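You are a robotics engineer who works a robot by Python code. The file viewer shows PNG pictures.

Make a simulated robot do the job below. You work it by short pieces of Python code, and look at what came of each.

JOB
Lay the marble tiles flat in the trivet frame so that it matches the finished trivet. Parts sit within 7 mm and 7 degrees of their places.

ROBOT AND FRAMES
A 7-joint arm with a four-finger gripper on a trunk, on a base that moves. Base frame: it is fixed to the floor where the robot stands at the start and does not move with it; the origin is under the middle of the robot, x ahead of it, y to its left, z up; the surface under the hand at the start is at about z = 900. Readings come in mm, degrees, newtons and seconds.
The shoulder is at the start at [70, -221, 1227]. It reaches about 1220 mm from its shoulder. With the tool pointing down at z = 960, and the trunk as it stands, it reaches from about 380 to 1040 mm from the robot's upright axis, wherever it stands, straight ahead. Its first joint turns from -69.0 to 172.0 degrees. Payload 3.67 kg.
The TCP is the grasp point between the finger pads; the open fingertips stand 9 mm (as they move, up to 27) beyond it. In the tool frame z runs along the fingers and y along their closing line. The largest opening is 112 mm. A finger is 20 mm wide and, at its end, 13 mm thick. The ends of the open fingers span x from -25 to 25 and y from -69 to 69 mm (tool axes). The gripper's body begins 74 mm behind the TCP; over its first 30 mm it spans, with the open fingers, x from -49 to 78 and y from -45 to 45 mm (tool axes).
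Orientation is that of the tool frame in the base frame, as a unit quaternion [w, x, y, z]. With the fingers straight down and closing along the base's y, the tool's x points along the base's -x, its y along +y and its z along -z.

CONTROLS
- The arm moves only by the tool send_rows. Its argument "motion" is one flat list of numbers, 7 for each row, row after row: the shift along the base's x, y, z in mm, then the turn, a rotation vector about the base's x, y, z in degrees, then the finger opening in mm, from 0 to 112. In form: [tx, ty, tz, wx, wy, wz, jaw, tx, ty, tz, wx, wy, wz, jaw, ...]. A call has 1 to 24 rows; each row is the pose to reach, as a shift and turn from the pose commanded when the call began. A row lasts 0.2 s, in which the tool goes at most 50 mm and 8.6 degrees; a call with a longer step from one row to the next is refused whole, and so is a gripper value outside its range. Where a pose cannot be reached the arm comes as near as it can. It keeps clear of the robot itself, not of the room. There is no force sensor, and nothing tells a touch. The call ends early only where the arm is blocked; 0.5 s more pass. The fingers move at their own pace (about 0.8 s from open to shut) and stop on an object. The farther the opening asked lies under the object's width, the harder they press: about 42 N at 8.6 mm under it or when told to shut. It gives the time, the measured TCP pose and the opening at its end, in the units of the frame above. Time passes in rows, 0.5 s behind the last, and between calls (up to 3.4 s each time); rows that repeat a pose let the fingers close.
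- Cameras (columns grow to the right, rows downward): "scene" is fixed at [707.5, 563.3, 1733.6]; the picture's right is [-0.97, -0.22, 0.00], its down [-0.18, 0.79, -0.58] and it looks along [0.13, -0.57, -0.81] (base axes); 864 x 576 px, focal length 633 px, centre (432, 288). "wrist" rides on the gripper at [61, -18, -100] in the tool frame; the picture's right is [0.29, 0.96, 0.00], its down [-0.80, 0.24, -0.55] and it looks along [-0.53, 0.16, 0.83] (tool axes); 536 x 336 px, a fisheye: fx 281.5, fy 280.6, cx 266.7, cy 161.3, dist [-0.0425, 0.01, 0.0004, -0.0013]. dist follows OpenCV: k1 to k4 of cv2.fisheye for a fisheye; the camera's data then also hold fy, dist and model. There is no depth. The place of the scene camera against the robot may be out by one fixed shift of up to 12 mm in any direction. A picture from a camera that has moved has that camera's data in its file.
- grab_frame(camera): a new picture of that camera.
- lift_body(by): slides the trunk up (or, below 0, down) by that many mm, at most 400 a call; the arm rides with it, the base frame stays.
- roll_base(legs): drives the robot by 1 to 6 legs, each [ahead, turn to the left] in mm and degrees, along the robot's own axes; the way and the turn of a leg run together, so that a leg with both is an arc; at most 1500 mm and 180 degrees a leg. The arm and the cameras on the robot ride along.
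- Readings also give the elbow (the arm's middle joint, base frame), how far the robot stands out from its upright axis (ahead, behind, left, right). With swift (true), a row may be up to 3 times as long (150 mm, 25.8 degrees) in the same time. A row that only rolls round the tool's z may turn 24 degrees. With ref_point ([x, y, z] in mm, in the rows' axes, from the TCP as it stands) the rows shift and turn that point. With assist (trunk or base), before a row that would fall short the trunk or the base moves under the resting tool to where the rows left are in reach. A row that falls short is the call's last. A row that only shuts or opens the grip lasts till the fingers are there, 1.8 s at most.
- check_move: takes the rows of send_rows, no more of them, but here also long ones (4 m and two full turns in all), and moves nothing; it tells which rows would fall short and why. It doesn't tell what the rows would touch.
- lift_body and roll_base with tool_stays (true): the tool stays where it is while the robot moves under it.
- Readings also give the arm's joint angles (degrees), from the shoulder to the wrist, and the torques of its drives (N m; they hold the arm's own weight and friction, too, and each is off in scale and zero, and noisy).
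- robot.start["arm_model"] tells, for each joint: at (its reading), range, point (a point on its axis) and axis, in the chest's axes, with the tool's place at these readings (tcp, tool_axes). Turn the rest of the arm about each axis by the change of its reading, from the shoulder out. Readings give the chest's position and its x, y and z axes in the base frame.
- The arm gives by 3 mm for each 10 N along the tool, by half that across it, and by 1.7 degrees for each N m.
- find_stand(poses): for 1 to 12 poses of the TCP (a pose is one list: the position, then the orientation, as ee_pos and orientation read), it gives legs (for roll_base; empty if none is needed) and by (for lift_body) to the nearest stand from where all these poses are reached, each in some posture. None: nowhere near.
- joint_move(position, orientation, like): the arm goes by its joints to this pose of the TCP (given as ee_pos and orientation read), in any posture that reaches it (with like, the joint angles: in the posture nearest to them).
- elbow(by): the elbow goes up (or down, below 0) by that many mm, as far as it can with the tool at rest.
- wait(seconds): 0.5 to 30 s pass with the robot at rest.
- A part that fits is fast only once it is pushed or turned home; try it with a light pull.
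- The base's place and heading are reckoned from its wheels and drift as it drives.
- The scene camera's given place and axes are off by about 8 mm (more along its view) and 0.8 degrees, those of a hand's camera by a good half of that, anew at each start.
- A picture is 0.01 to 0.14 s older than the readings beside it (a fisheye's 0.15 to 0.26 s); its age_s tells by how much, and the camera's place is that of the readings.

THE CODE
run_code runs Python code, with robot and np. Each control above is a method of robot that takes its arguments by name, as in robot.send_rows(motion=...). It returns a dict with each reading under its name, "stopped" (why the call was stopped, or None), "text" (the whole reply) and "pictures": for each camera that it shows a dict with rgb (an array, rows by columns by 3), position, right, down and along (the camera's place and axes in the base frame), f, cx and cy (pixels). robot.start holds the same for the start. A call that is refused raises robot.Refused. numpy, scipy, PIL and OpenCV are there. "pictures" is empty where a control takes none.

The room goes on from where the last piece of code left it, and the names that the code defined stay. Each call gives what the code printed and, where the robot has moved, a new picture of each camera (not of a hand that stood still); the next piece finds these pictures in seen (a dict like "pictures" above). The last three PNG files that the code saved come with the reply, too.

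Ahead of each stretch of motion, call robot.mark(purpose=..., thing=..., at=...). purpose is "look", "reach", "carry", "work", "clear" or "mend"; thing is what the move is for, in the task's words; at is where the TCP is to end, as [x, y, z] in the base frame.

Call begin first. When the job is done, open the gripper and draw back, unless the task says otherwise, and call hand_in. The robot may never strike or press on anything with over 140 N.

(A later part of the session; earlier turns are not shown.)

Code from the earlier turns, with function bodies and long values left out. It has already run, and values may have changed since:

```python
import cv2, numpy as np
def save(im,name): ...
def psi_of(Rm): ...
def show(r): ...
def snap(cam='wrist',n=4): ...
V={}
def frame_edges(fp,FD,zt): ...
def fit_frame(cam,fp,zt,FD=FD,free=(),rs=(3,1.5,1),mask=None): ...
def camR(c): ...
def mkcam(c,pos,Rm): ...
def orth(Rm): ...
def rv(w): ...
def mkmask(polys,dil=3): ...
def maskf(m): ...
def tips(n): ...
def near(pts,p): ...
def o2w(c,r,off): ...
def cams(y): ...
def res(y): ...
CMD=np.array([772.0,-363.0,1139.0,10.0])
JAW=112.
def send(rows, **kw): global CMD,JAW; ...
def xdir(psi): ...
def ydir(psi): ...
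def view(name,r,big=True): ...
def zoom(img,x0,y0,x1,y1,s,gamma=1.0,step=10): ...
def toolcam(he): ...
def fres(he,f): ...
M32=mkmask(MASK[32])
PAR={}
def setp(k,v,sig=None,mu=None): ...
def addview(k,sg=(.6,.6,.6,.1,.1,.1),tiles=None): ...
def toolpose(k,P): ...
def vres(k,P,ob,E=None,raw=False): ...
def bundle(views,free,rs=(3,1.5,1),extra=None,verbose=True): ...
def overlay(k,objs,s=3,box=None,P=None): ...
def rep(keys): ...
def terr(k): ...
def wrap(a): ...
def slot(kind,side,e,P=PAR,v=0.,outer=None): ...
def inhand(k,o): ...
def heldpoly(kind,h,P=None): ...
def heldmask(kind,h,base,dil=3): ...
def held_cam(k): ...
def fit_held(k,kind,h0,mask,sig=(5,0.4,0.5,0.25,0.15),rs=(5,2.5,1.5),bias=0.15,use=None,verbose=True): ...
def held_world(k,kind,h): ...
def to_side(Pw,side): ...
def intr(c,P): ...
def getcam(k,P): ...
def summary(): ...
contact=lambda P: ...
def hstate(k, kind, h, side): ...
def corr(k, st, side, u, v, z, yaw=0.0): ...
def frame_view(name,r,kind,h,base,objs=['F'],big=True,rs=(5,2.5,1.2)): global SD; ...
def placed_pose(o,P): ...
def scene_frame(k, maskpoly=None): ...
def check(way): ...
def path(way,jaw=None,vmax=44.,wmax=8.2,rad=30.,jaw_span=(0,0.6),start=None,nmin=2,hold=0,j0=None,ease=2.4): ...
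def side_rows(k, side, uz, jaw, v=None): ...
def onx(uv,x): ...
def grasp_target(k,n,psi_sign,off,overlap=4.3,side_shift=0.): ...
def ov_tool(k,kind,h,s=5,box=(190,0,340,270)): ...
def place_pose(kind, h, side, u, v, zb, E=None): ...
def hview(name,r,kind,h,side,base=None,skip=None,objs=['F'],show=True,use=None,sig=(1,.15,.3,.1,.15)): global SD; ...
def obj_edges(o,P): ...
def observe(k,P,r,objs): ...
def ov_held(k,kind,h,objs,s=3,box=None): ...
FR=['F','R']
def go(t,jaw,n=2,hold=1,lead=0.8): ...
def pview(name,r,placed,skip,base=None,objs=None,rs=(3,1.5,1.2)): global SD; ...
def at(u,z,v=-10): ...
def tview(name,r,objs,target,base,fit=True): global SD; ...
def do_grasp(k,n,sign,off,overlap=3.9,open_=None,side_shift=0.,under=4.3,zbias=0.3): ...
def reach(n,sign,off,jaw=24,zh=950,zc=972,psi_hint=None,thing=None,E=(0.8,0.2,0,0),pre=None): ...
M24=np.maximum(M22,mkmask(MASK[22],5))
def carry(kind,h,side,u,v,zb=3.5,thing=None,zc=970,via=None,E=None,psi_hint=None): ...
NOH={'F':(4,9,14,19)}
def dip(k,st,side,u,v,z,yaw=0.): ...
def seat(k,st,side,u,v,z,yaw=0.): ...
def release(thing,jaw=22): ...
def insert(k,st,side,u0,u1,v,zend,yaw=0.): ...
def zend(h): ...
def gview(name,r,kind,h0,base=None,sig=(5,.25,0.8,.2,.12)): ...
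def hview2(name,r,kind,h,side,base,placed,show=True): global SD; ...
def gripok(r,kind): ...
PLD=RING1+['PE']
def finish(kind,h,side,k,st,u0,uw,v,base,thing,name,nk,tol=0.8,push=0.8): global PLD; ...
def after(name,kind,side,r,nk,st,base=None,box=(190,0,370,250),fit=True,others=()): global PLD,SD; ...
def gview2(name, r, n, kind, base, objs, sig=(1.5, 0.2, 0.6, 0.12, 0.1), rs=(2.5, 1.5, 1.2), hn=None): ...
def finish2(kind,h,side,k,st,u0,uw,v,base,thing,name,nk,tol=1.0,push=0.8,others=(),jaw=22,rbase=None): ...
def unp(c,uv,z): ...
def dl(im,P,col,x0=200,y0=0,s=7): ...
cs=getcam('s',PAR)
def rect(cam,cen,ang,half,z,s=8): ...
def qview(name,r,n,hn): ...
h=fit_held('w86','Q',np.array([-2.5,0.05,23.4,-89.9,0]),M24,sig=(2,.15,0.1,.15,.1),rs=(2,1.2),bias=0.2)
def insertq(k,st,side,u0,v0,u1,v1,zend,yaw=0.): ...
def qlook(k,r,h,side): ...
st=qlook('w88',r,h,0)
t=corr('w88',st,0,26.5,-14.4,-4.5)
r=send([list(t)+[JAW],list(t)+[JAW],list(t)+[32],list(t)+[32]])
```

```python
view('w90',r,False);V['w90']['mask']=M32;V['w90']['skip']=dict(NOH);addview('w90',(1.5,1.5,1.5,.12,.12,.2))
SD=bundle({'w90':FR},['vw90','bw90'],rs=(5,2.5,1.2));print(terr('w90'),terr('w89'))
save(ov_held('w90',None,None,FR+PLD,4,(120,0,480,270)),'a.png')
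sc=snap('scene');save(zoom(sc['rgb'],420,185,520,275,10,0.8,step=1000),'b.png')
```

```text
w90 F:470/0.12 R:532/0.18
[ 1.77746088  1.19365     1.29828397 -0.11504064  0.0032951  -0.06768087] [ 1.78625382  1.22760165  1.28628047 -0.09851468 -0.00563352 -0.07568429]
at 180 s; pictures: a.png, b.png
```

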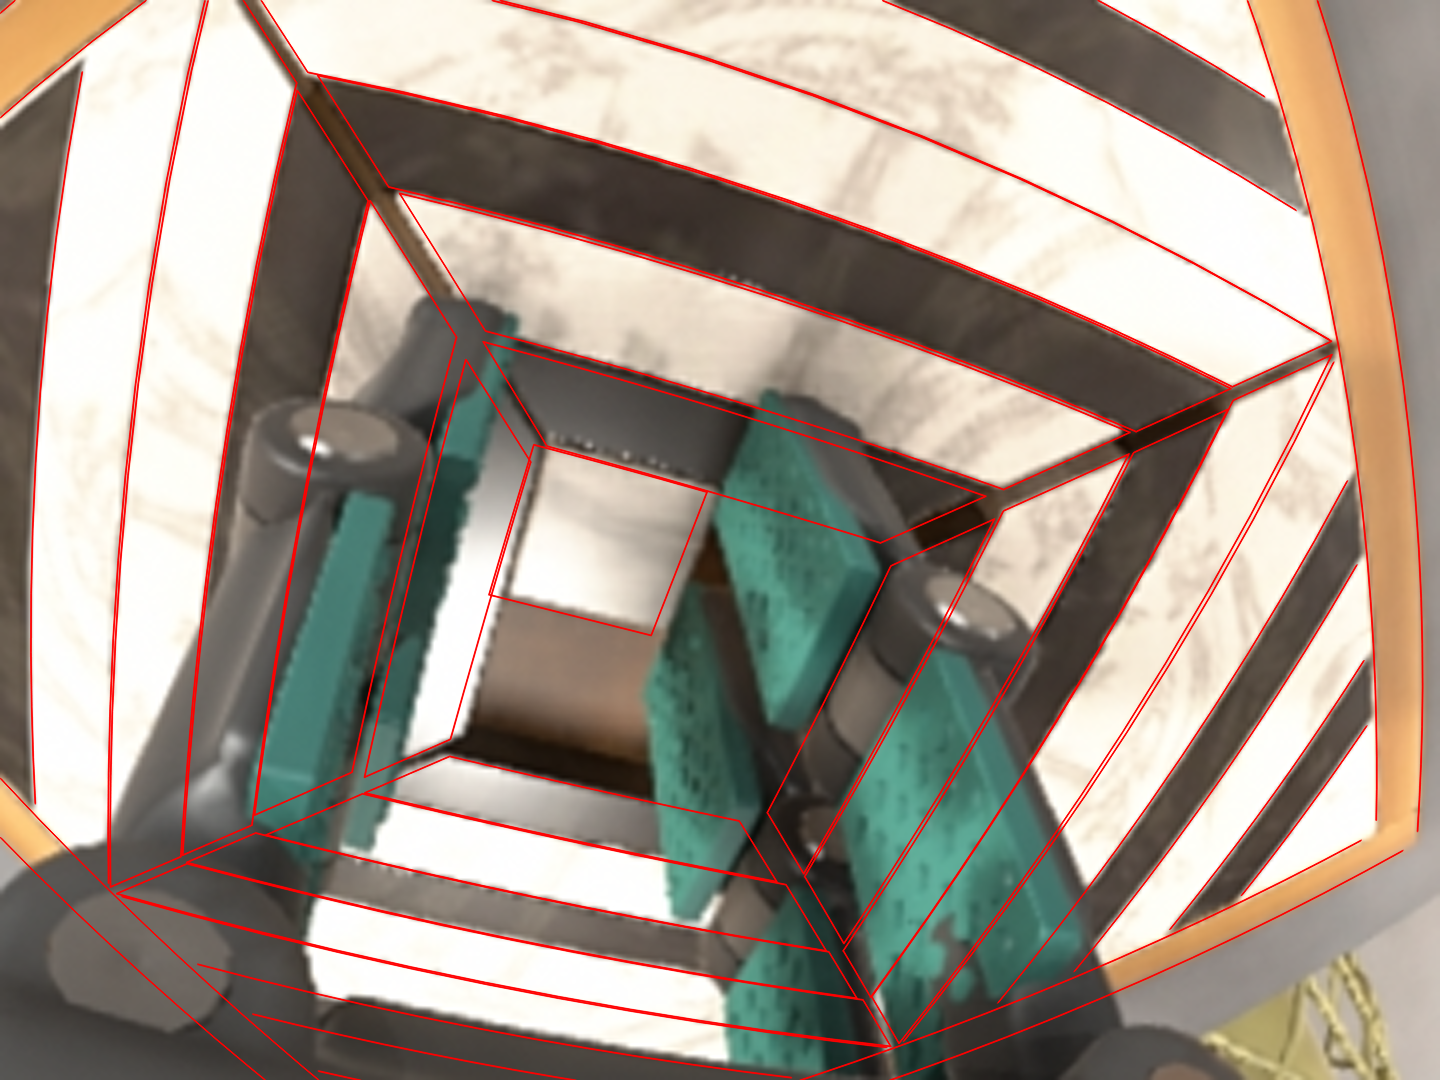

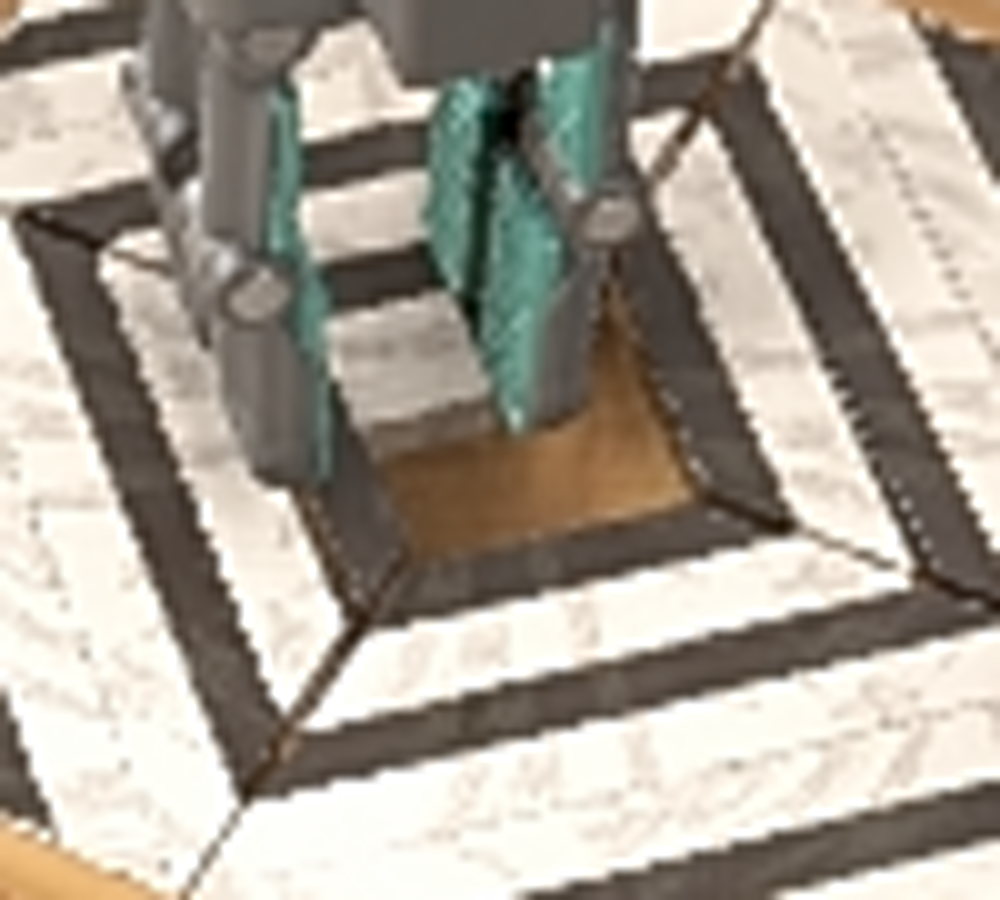

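```python
ZT=PAR['z'][0]+PAR['z'][2]
def top(cam,half=45,s=10,grid=True,z=None,gamma=0.8,objs=()):
    im=rect(cam,PAR['fp'],PAR['fp'][2],half,ZT if z is None else z,s);im=np.ascontiguousarray(np.clip(255*(np.clip(im,0,255)/255)**gamma,0,255).astype(np.uint8))
    if grid:
        for x in range(-int(half//10)*10,int(half)+1,10):
            X=int((x+half)*s);cv2.putText(im,str(x),(X-8,12),0,0.4,(255,0,0),1);Y=int((half-x)*s);cv2.putText(im,str(x),(2,Y+4),0,0.4,(255,0,0),1)
            for y in range(-int(half//10)*10,int(half)+1,10): cv2.circle(im,(X,int((half-y)*s)),2,(255,0,0),-1)
    for o in objs:
        q=to_side(obj_edges(o,PAR)[0][:4],0)[:,:2];cv2.polylines(im,[np.round(np.c_[(q[:,0]+half)*s,(half-q[:,1])*s]).astype(np.int32)],True,(0,90,255),1,cv2.LINE_AA)
    return im
cs2=dict(cs);cs2['rgb']=sc['rgb']
save(np.hstack([top(getcam('w90',PAR)),top(cs2)]),'a.png')
```

```text
at 180 s; pictures: a.png
```

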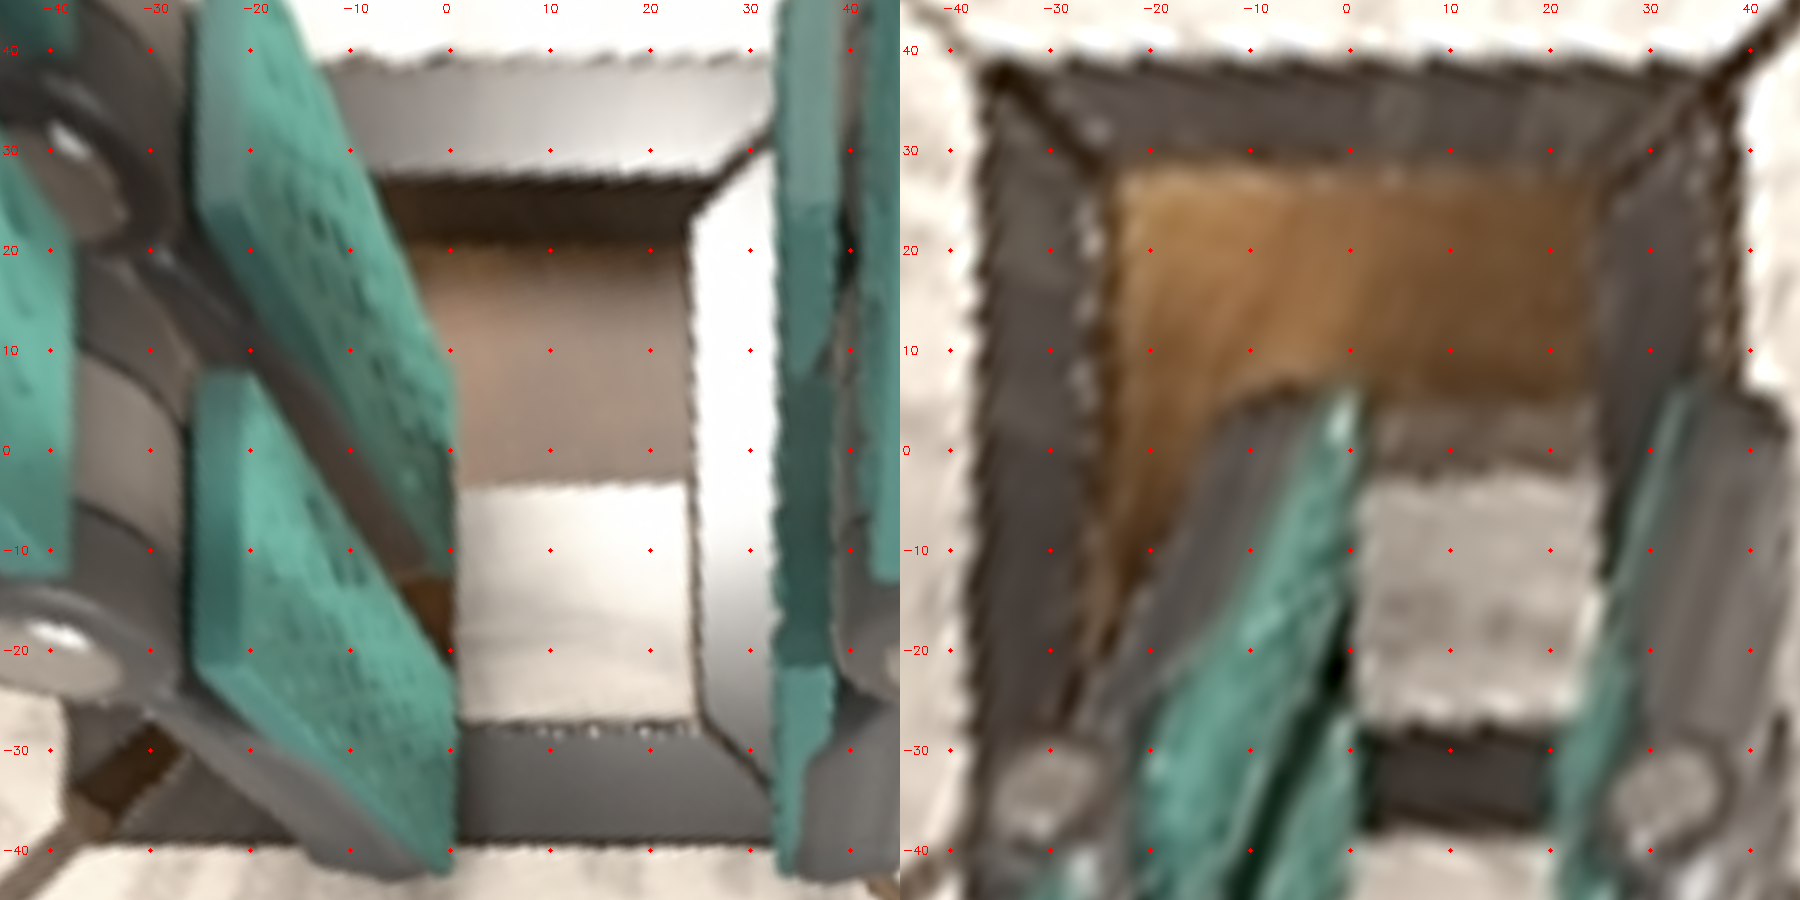

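```python
PAR['QA']=np.array([24.0,-15.1,0.]);PAR['PP']=np.array([36.1,0.4,0.9]);PAR['PM']=np.array([39.0,0.5,-0.8]);PAR['PN']=np.array([39.2,-1.2,0])
r=reach('Q4',1,0,jaw=32,thing='square white marble tile',E=(0.5,-0.3,0,0))
tview('w91',r,['Q4','Q3','F','R'],'Q4',M32)
```

```text
10 rows, psi 89.7
t 182.8 cmd [ 625.7  -285.24  950.     89.72] err [ 1.9  -1.76  0.7   0.12] tilt [-0.16 -0.16] w 31.8 stop None
   J [160.9, 50.2, -7.7, 142.5, -86.9, -42.7, -24.5] tq [20.61, -23.13, 9.19, -2.88, -0.26, -0.13, 0.11] chest z 1226.2
w91 Q4:51/0.48 Q3:77/0.33 F:181/0.14 R:161/0.27
terr [ 1.22  0.61  0.97  0.01  0.04 -0.14] sd [0.1  0.15 0.25 0.05 0.06 0.04] Q4 [ 626.93 -285.82   -0.34] [ 0.73 -0.27 -0.06]
at 183 s; pictures: scene, wrist, w.png
```

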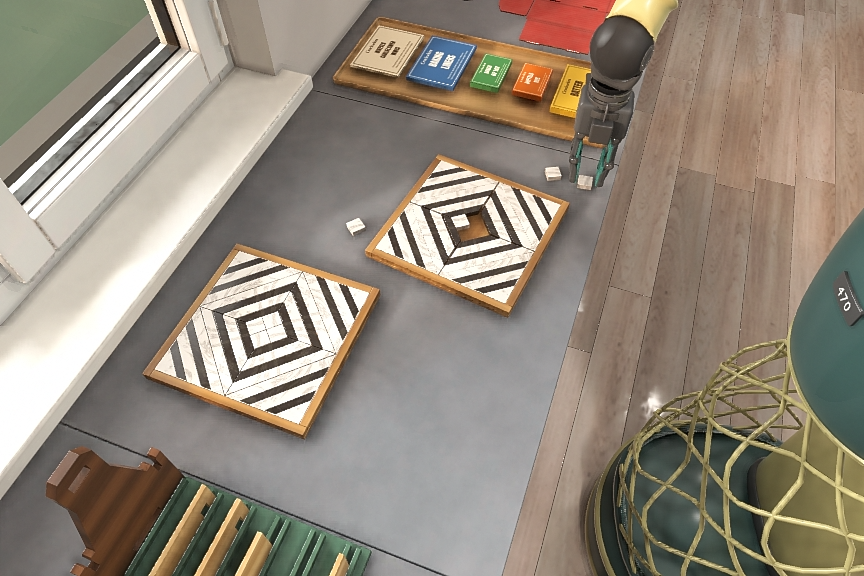

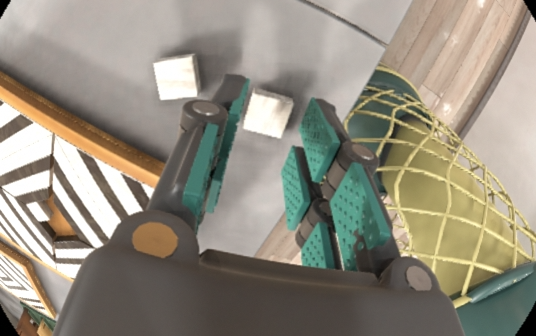

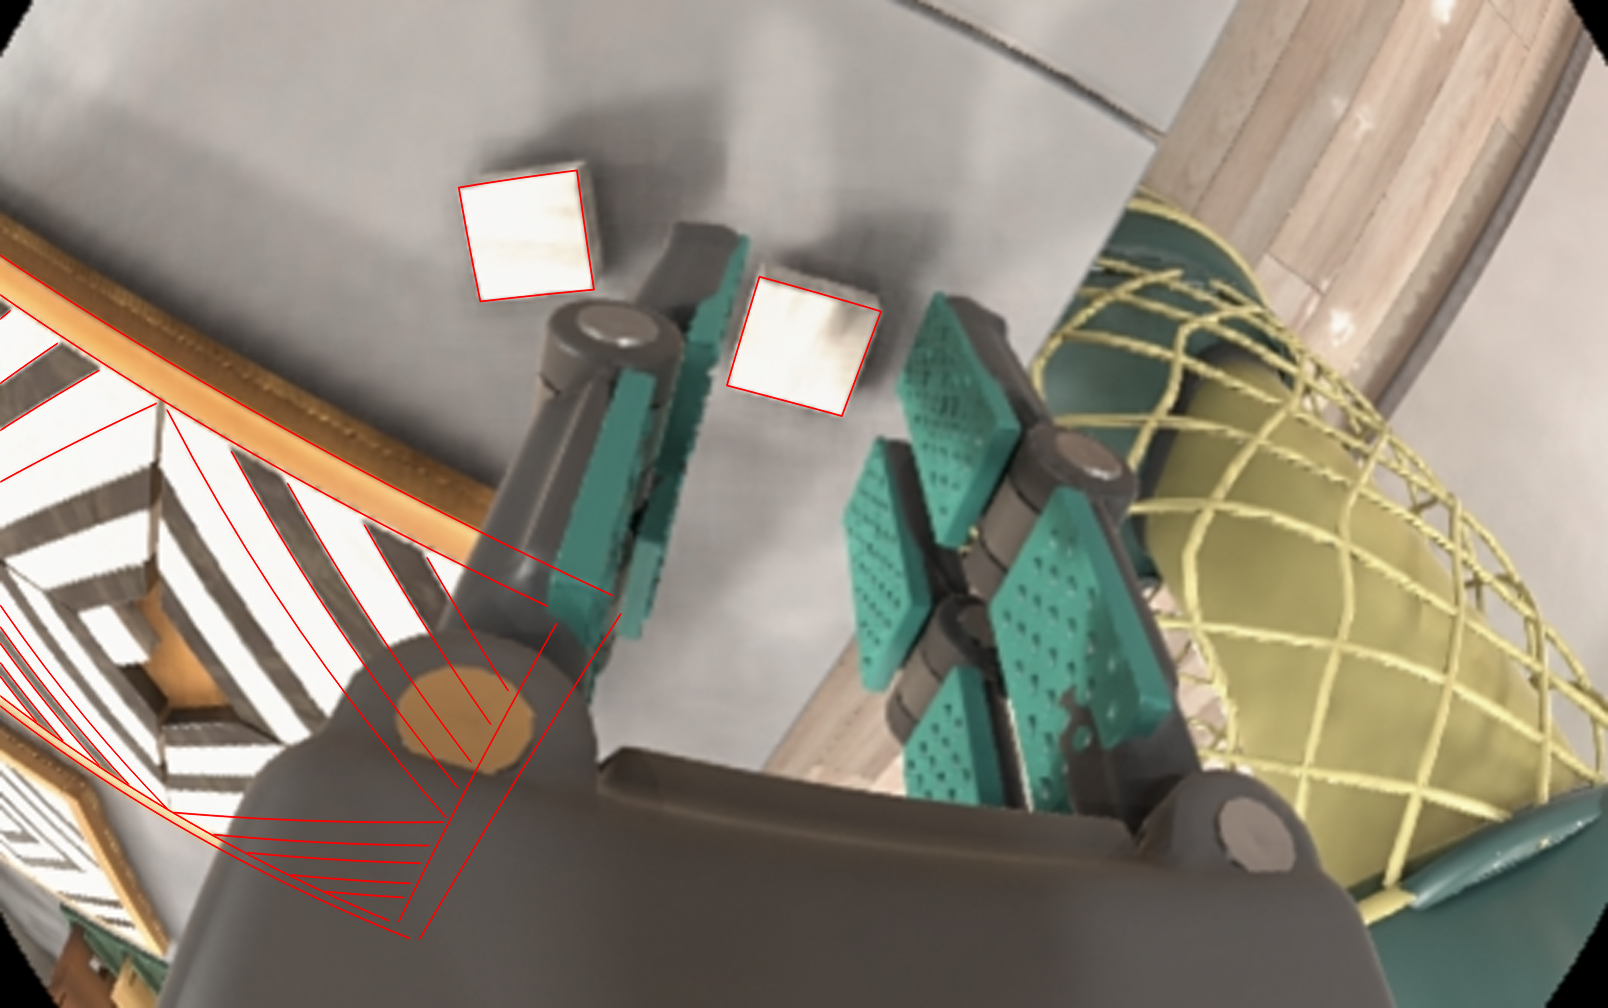

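```python
r=do_grasp('w91','Q4',1,0,overlap=3.7,zbias=0.5)
def qview2(name,r,n,hn,objs):
    view(name,r,False);addview(name,(1.5,1.5,1.5,.12,.12,.2));V[name]['skip']=dict(NOH);V[name]['mask']=heldmask('Q',np.array([0,0,23.3,hn,0]),M24,dil=8)
    sd=bundle({name:objs},['v'+name,'b'+name],rs=(5,2.5,1.2));c,a=inhand(name,n);print('terr',np.round(terr(name),2),'sd',np.round(sd['v'+name][:3],2),'world',np.round(c,2),round(a,2))
    h=fit_held(name,'Q',np.array([c[0],0.05,c[2],hn+0.1,0]),M24,sig=(2,.15,0.25,.15,.1),rs=(3,2,1.2),bias=0.05);save(ov_tool(name,'Q',h,6,(230,60,330,190)),'a.png');print(gripok(r,'Q'));return h
h=qview2('w92',r,'Q4',-90,['Q3','F','R'])
```

```text
move [  0.01  -1.18 -19.1   -0.07]
t 184.5 cmd [ 625.71 -286.42  930.9    89.64] err [1.39 1.42 1.5  0.2 ] tilt [-0.24 -0.08] w 24.1 stop None
   J [157.6, 50.3, -7.5, 142.2, -90.6, -41.1, -21.9] tq [20.03, -23.07, 9.92, -1.06, -0.24, 0.04, 0.08] chest z 1226.2
w92 Q3:84/0.41 F:121/0.15 R:144/0.27
terr [ 1.17  0.42 -0.1   0.15 -0.05 -0.11] sd [0.1  0.16 0.24] world [-0.24 -0.07 22.46] -89.86
held [ -0.27   0.05  22.67 -89.93  -0.04] +- [0.14 0.15 0.23 0.15 0.1 ] [([-1.0, -0.0], 11, 0.18, 0.16), ([1.0, 0.0], 7, 0.65, 0.65)]
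True
at 185 s; pictures: scene, wrist, a.png
```

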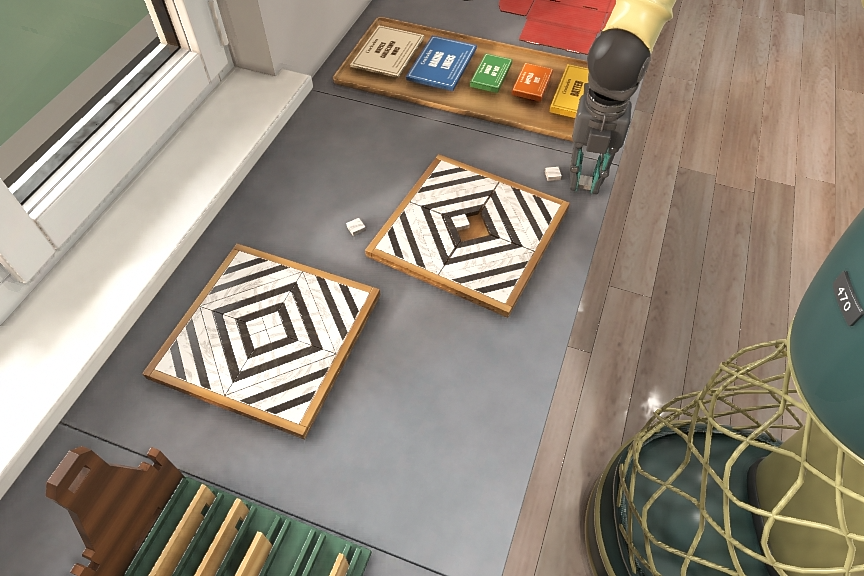

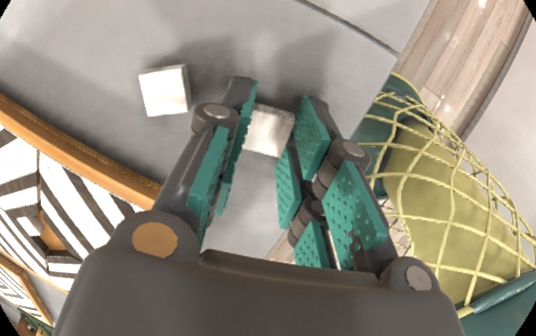

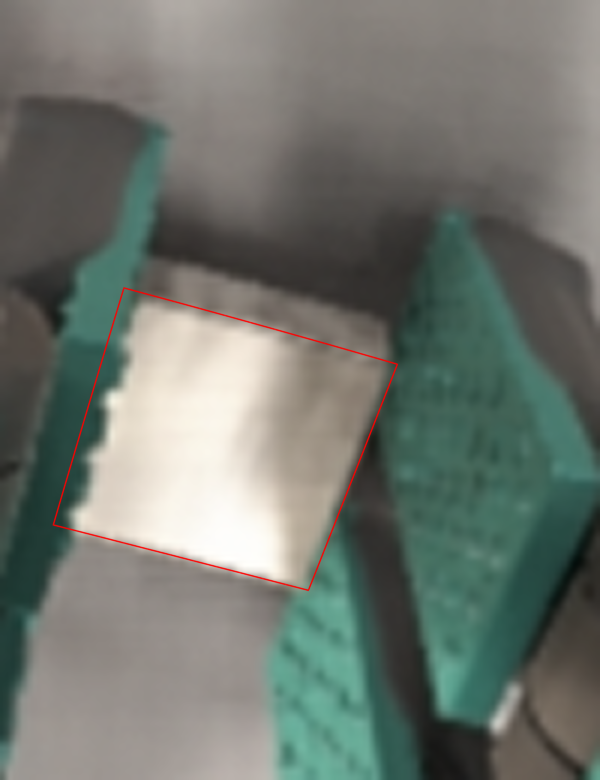

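```python
h=np.array([-0.3,0.05,22.8,-89.9,0.])
r=carry('Q',h,0,0.3,11.8,thing='square white marble tile')
st=hview2('w93',r,'Q',h,0,M24,PLD)
cs2['rgb']=sc_prev=seen['scene']['rgb'] if False else sc['rgb']
save(top(getcam('w93',PAR),objs=['QA','PP','PM','PN','PO']),'a.png')
```

```text
10 rows to [ 785.8 -126.6  951.6  119.9]
t 187.2 cmd [ 785.81 -126.58  951.64  119.88] err [ 0.09 -0.12  0.66 -0.14] tilt [ 0. -0.] w 24.1 stop None
   J [135.2, 37.0, 23.8, 122.9, -72.0, -45.1, -52.2] tq [35.2, -9.8, 11.74, -6.09, -0.58, 0.1, 0.19] chest z 1226.5
w93 F:491/0.13 R:507/0.21
terr [ 0.61  1.24  0.99 -0.2   0.03  0.06] sd [0.09 0.1  0.03] state u,v,yaw,z,dz [ 0.58 12.61 -0.2   3.59  0.04]
at 187 s; pictures: scene, wrist, w.png, a.png
```

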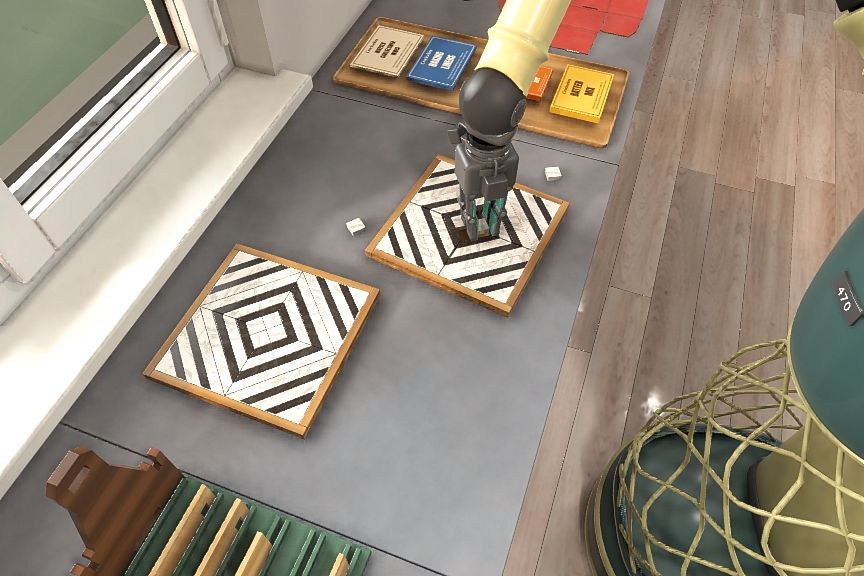

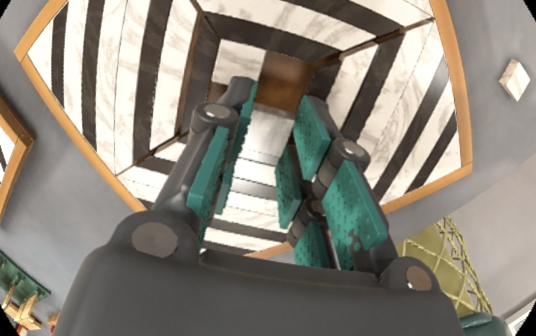

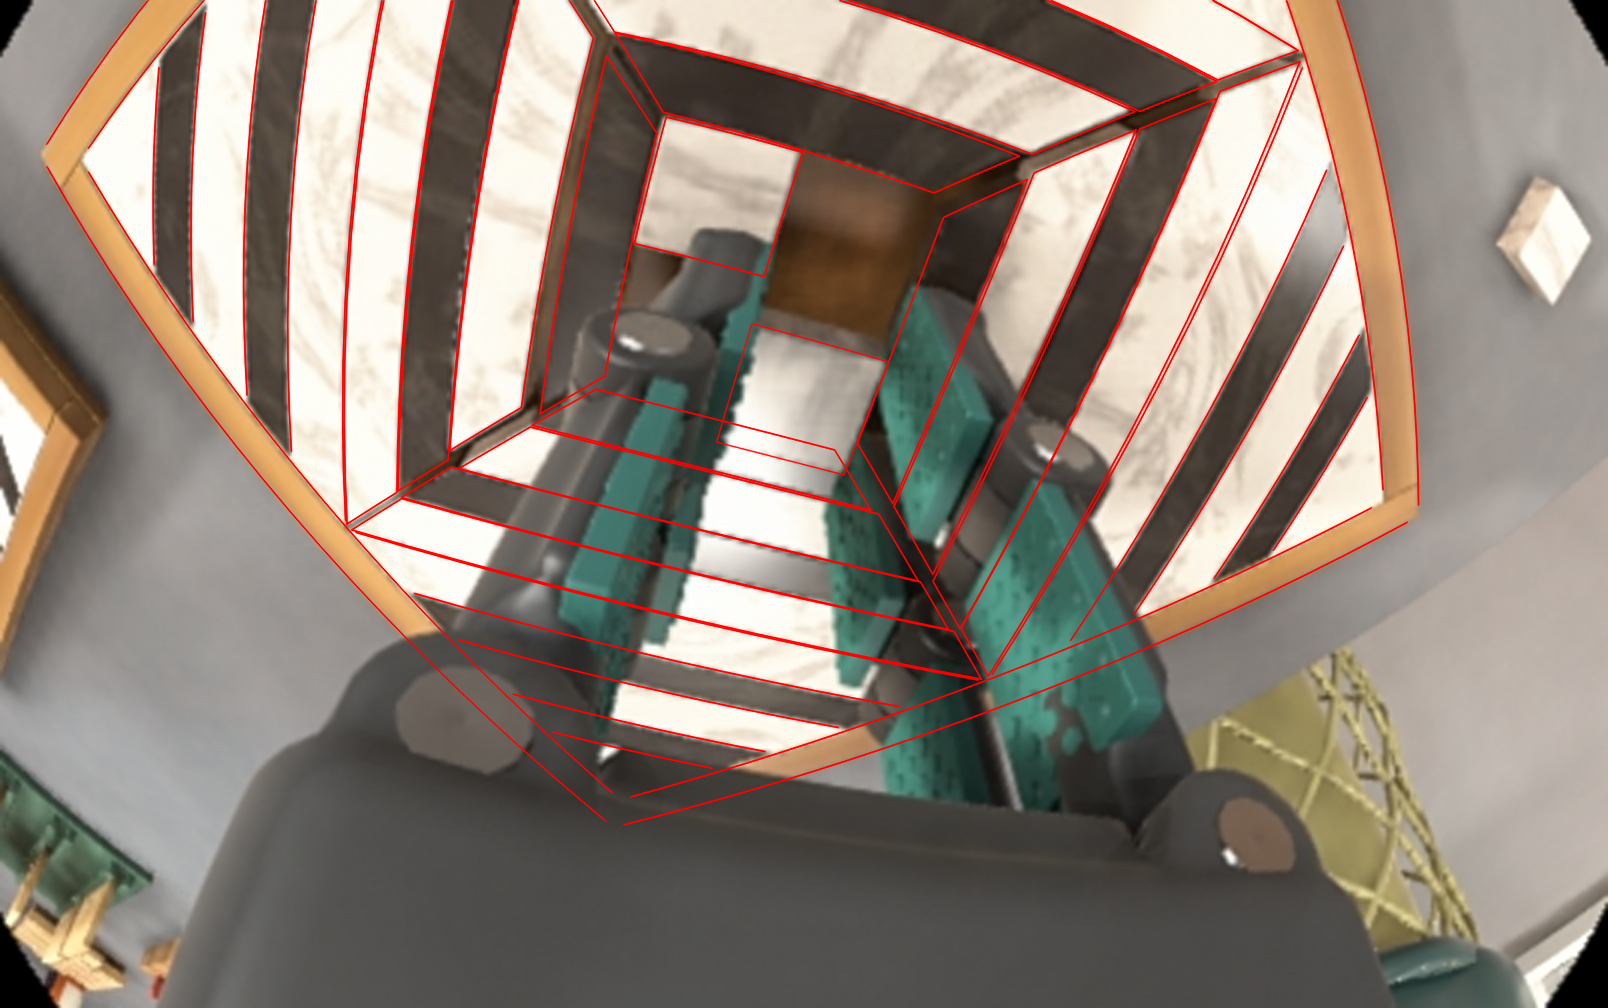

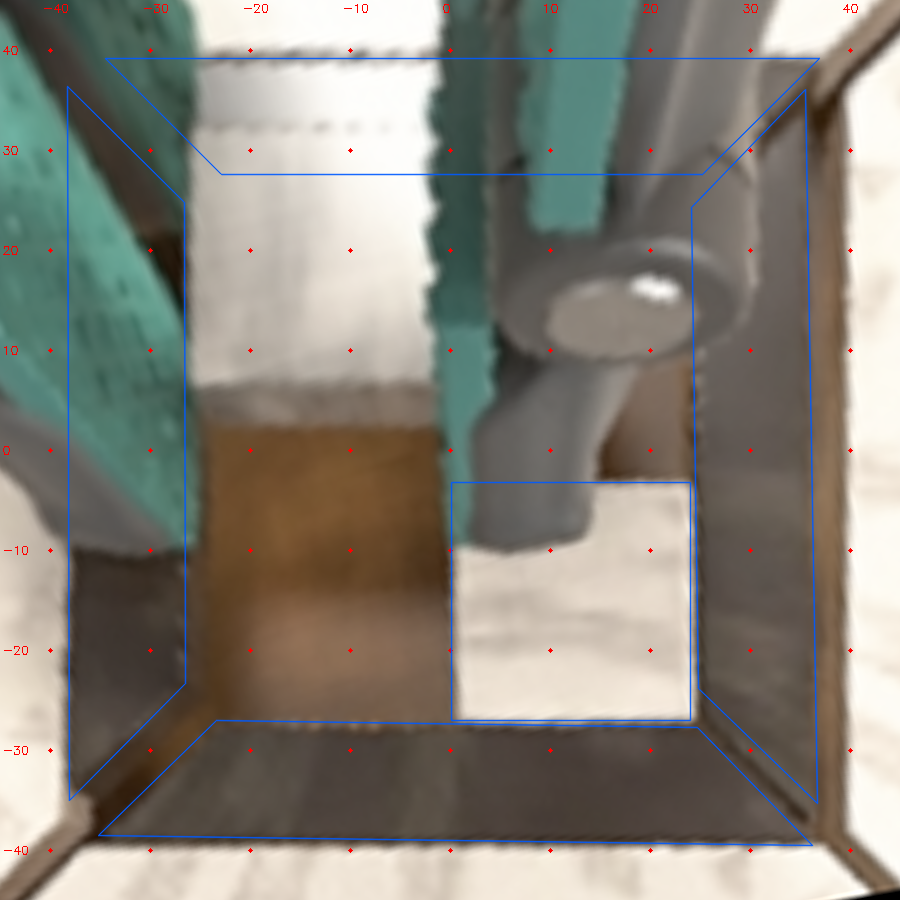

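```python
a=corr('w93',st,0,-0.2,12.0,1.2);b=corr('w93',st,0,-0.4,11.6,-1.8);c=corr('w93',st,0,-2.4,10.2,-2.9)
r=send([list(a)+[JAW],list(b)+[JAW],list(c)+[JAW],list(c)+[JAW]])
st=qlook('w94',r,h,0)
```

```text
t 188.1 cmd [ 784.44 -130.18  945.14  120.08] err [ 1.46 -0.72 -0.04  0.02] tilt [0.06 0.1 ] w 24.1 stop None
   J [134.8, 37.0, 23.3, 122.9, -72.7, -44.5, -52.6] tq [34.58, -10.0, 11.13, -5.86, -0.62, 0.01, 0.2] chest z 1226.3
w94 F:481/0.12 R:485/0.18
terr [1.58 1.34 0.48 0.08 0.   0.11] sd [0.09 0.09 0.03] state u,v,yaw,z,dz [-1.51  9.89  0.28 -3.41  0.06]
at 188 s; pictures: scene, wrist, b.png
```

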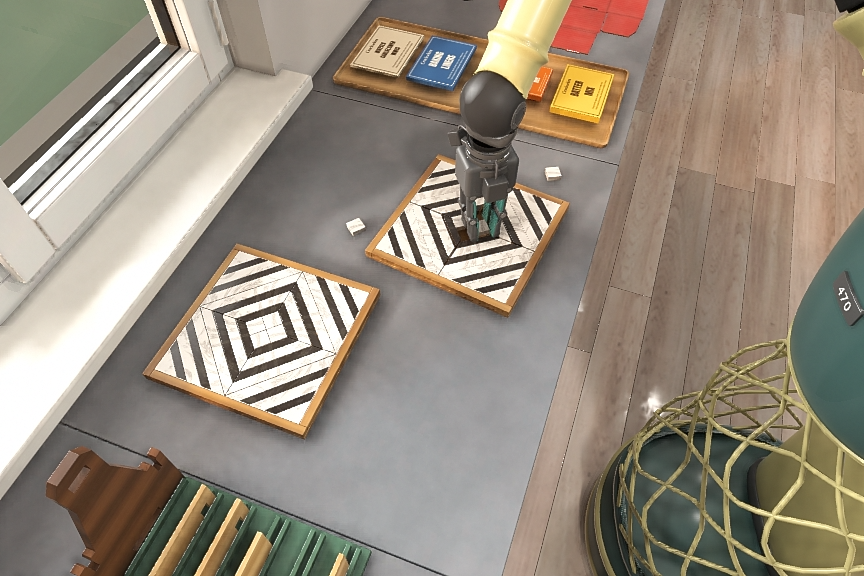

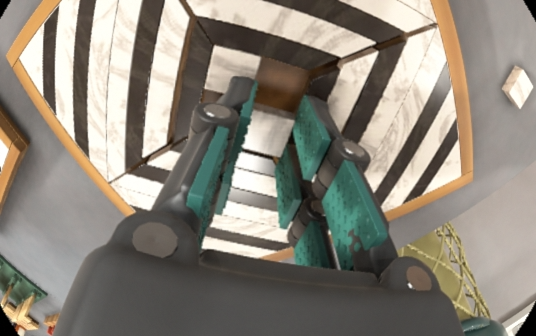

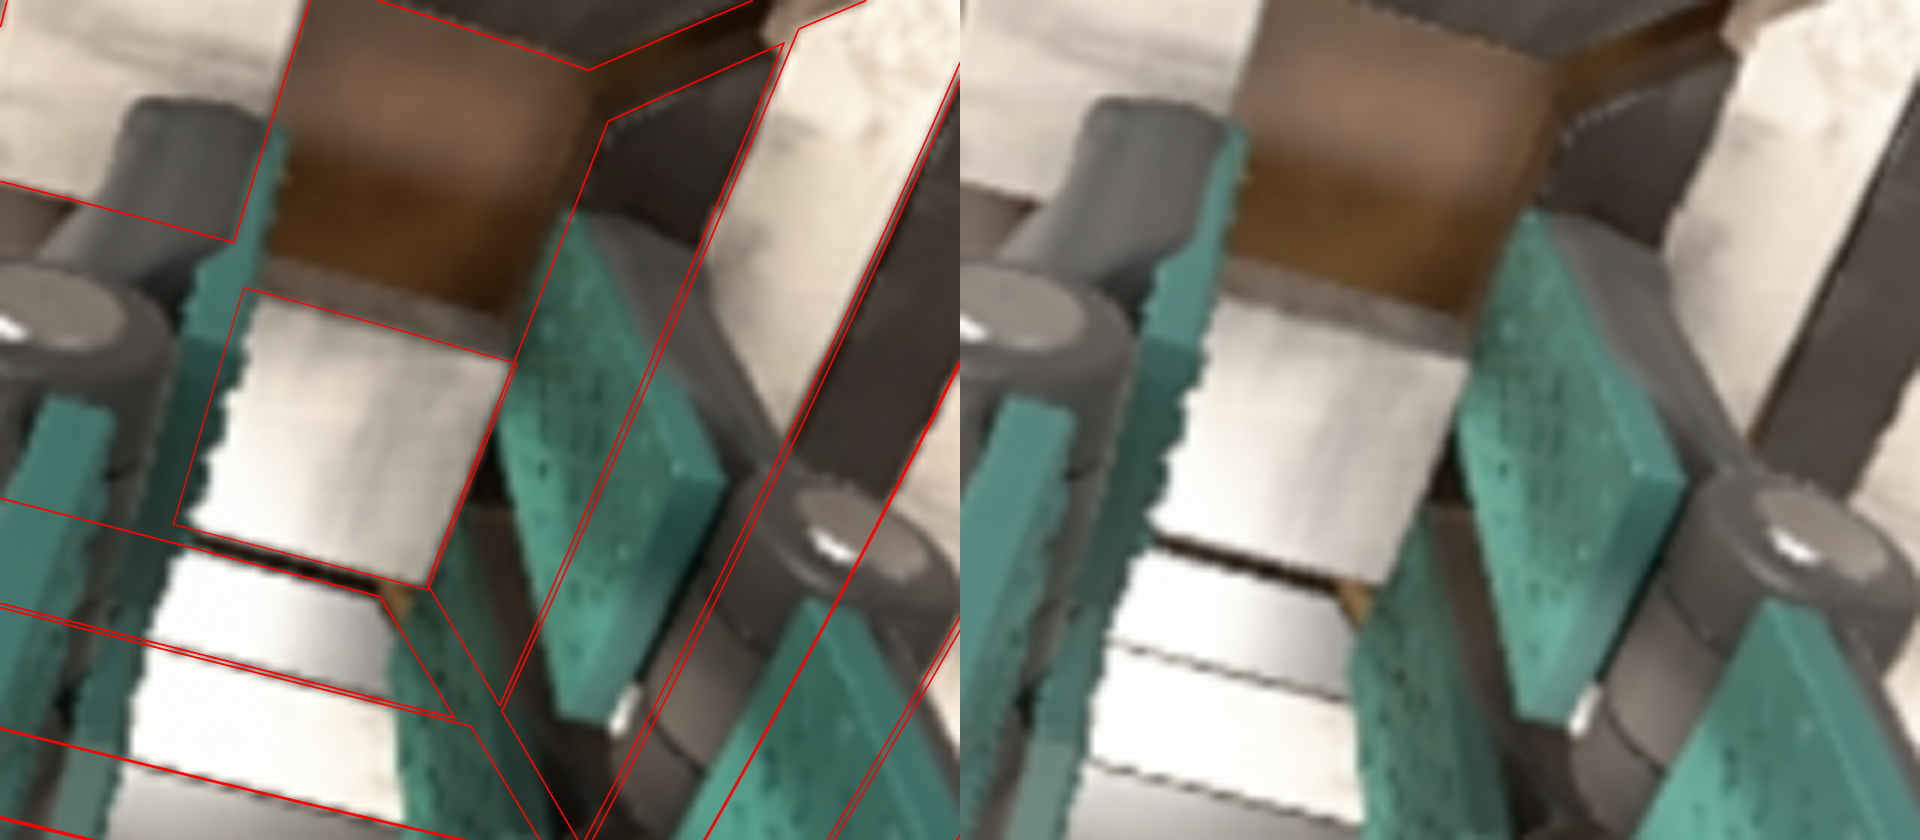

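```python
rows=[list(corr('w94',st,0,u,v,z))+[JAW] for u,v,z in ((-1.8,5,-3.0),(-1.9,-4,-3.0),(-2.0,-11.5,-3.1),(-2.1,-14.3,-3.6),(-2.1,-14.3,-3.6))]
r=send(rows);st=qlook('w95',r,h,0)
```

```text
t 189.2 cmd [ 795.91 -151.42  944.96  119.8 ] err [ 1.29 -0.48  0.14 -0.21] tilt [0.06 0.1 ] w 24.1 stop None
   J [135.1, 39.3, 22.3, 121.6, -72.5, -45.7, -55.3] tq [34.75, -10.94, 12.67, -6.64, -0.5, -0.01, 0.24] chest z 1227.5
w95 F:393/0.12 R:510/0.20
terr [ 0.38  0.89  0.52 -0.16 -0.06  0.04] sd [0.07 0.07 0.03] state u,v,yaw,z,dz [ -3.41 -14.16  -0.24  -3.56   0.04]
at 189 s; pictures: scene, wrist, b.png
```

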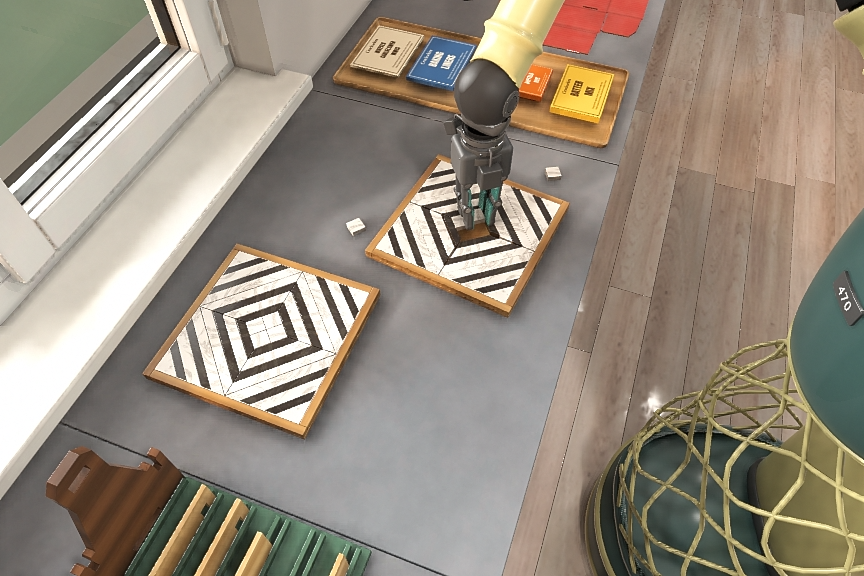

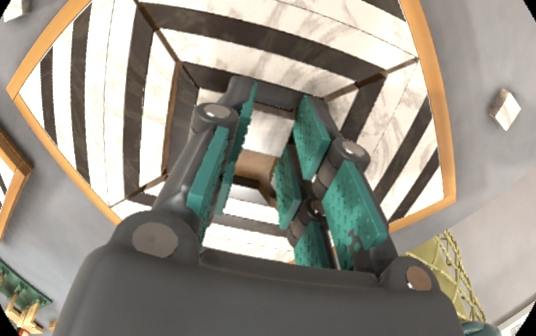

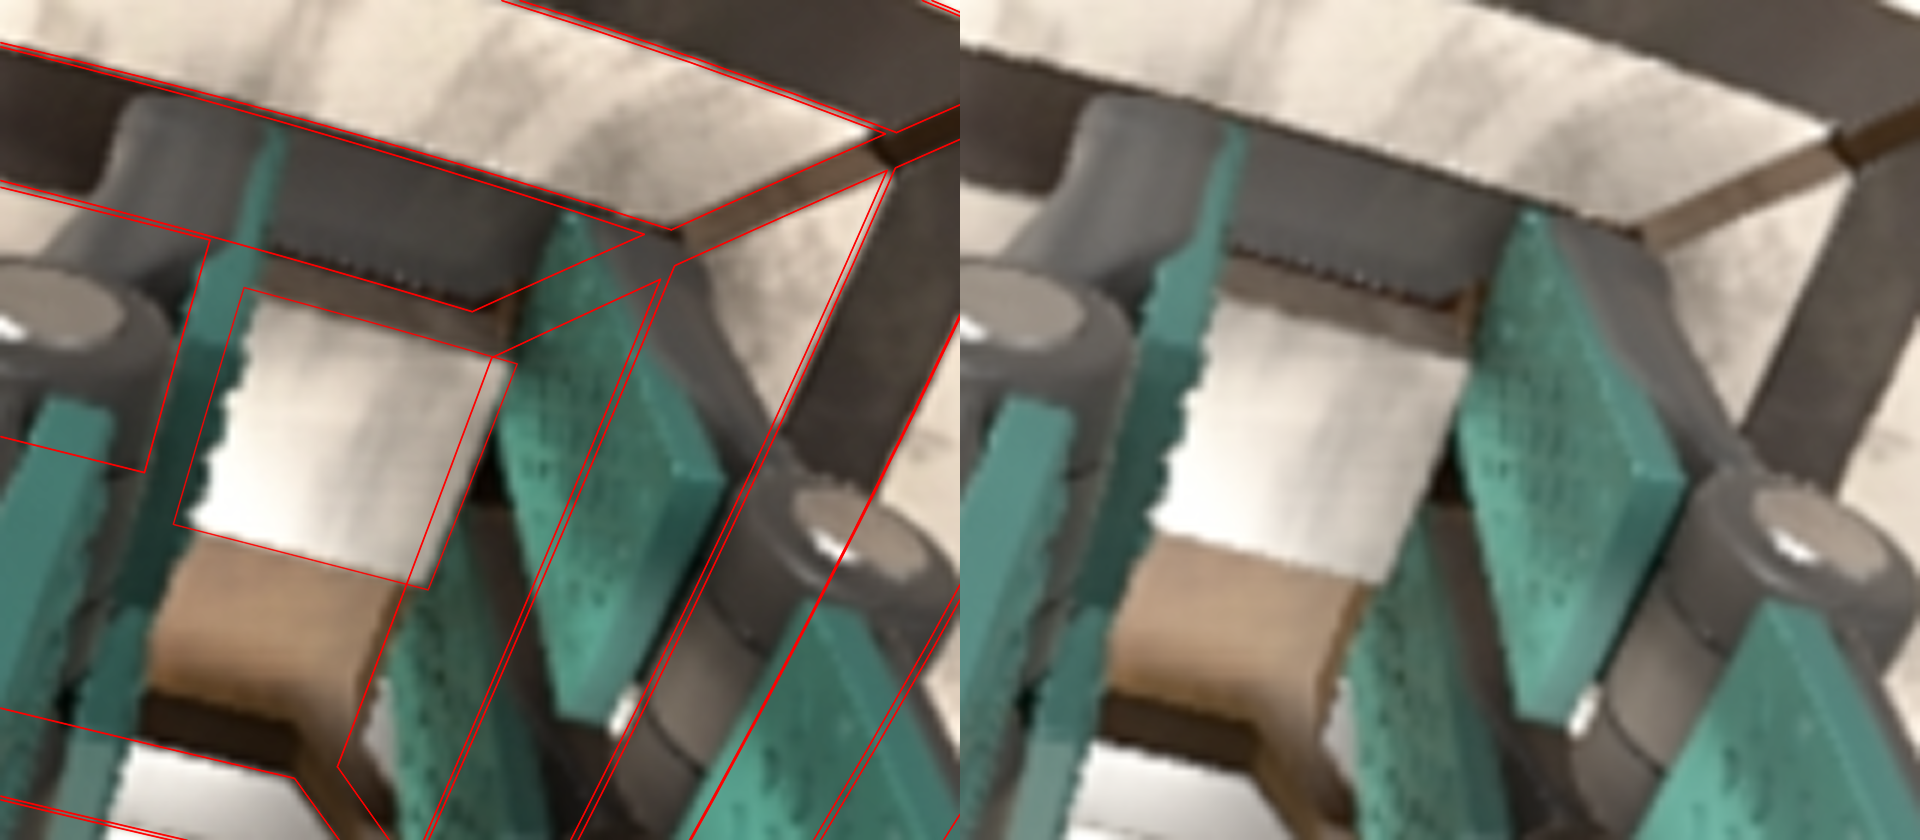

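```python
r=release('square white marble tile',32)
after('QB','Q',0,r,'w96',st,base=M32,others=['QA','PP','PM','PO','PN'],box=(200,40,390,220))
sc=snap('scene');cs2['rgb']=sc['rgb']
save(np.hstack([top(getcam('w96',PAR),objs=['QA','QB']),top(cs2)]),'b.png')
```

```text
t 190.0 cmd [ 795.91 -151.42  944.96  119.8 ] err [ 1.49 -0.98  0.24 -0.21] tilt [ 0.1  -0.06] w 31.6 stop None
   J [135.2, 39.3, 22.2, 121.6, -72.6, -45.7, -55.2] tq [33.63, -11.51, 12.3, -5.28, -0.15, 0.01, 0.18] chest z 1227.4
at 190 s; pictures: scene, wrist, a.png, b.png
```

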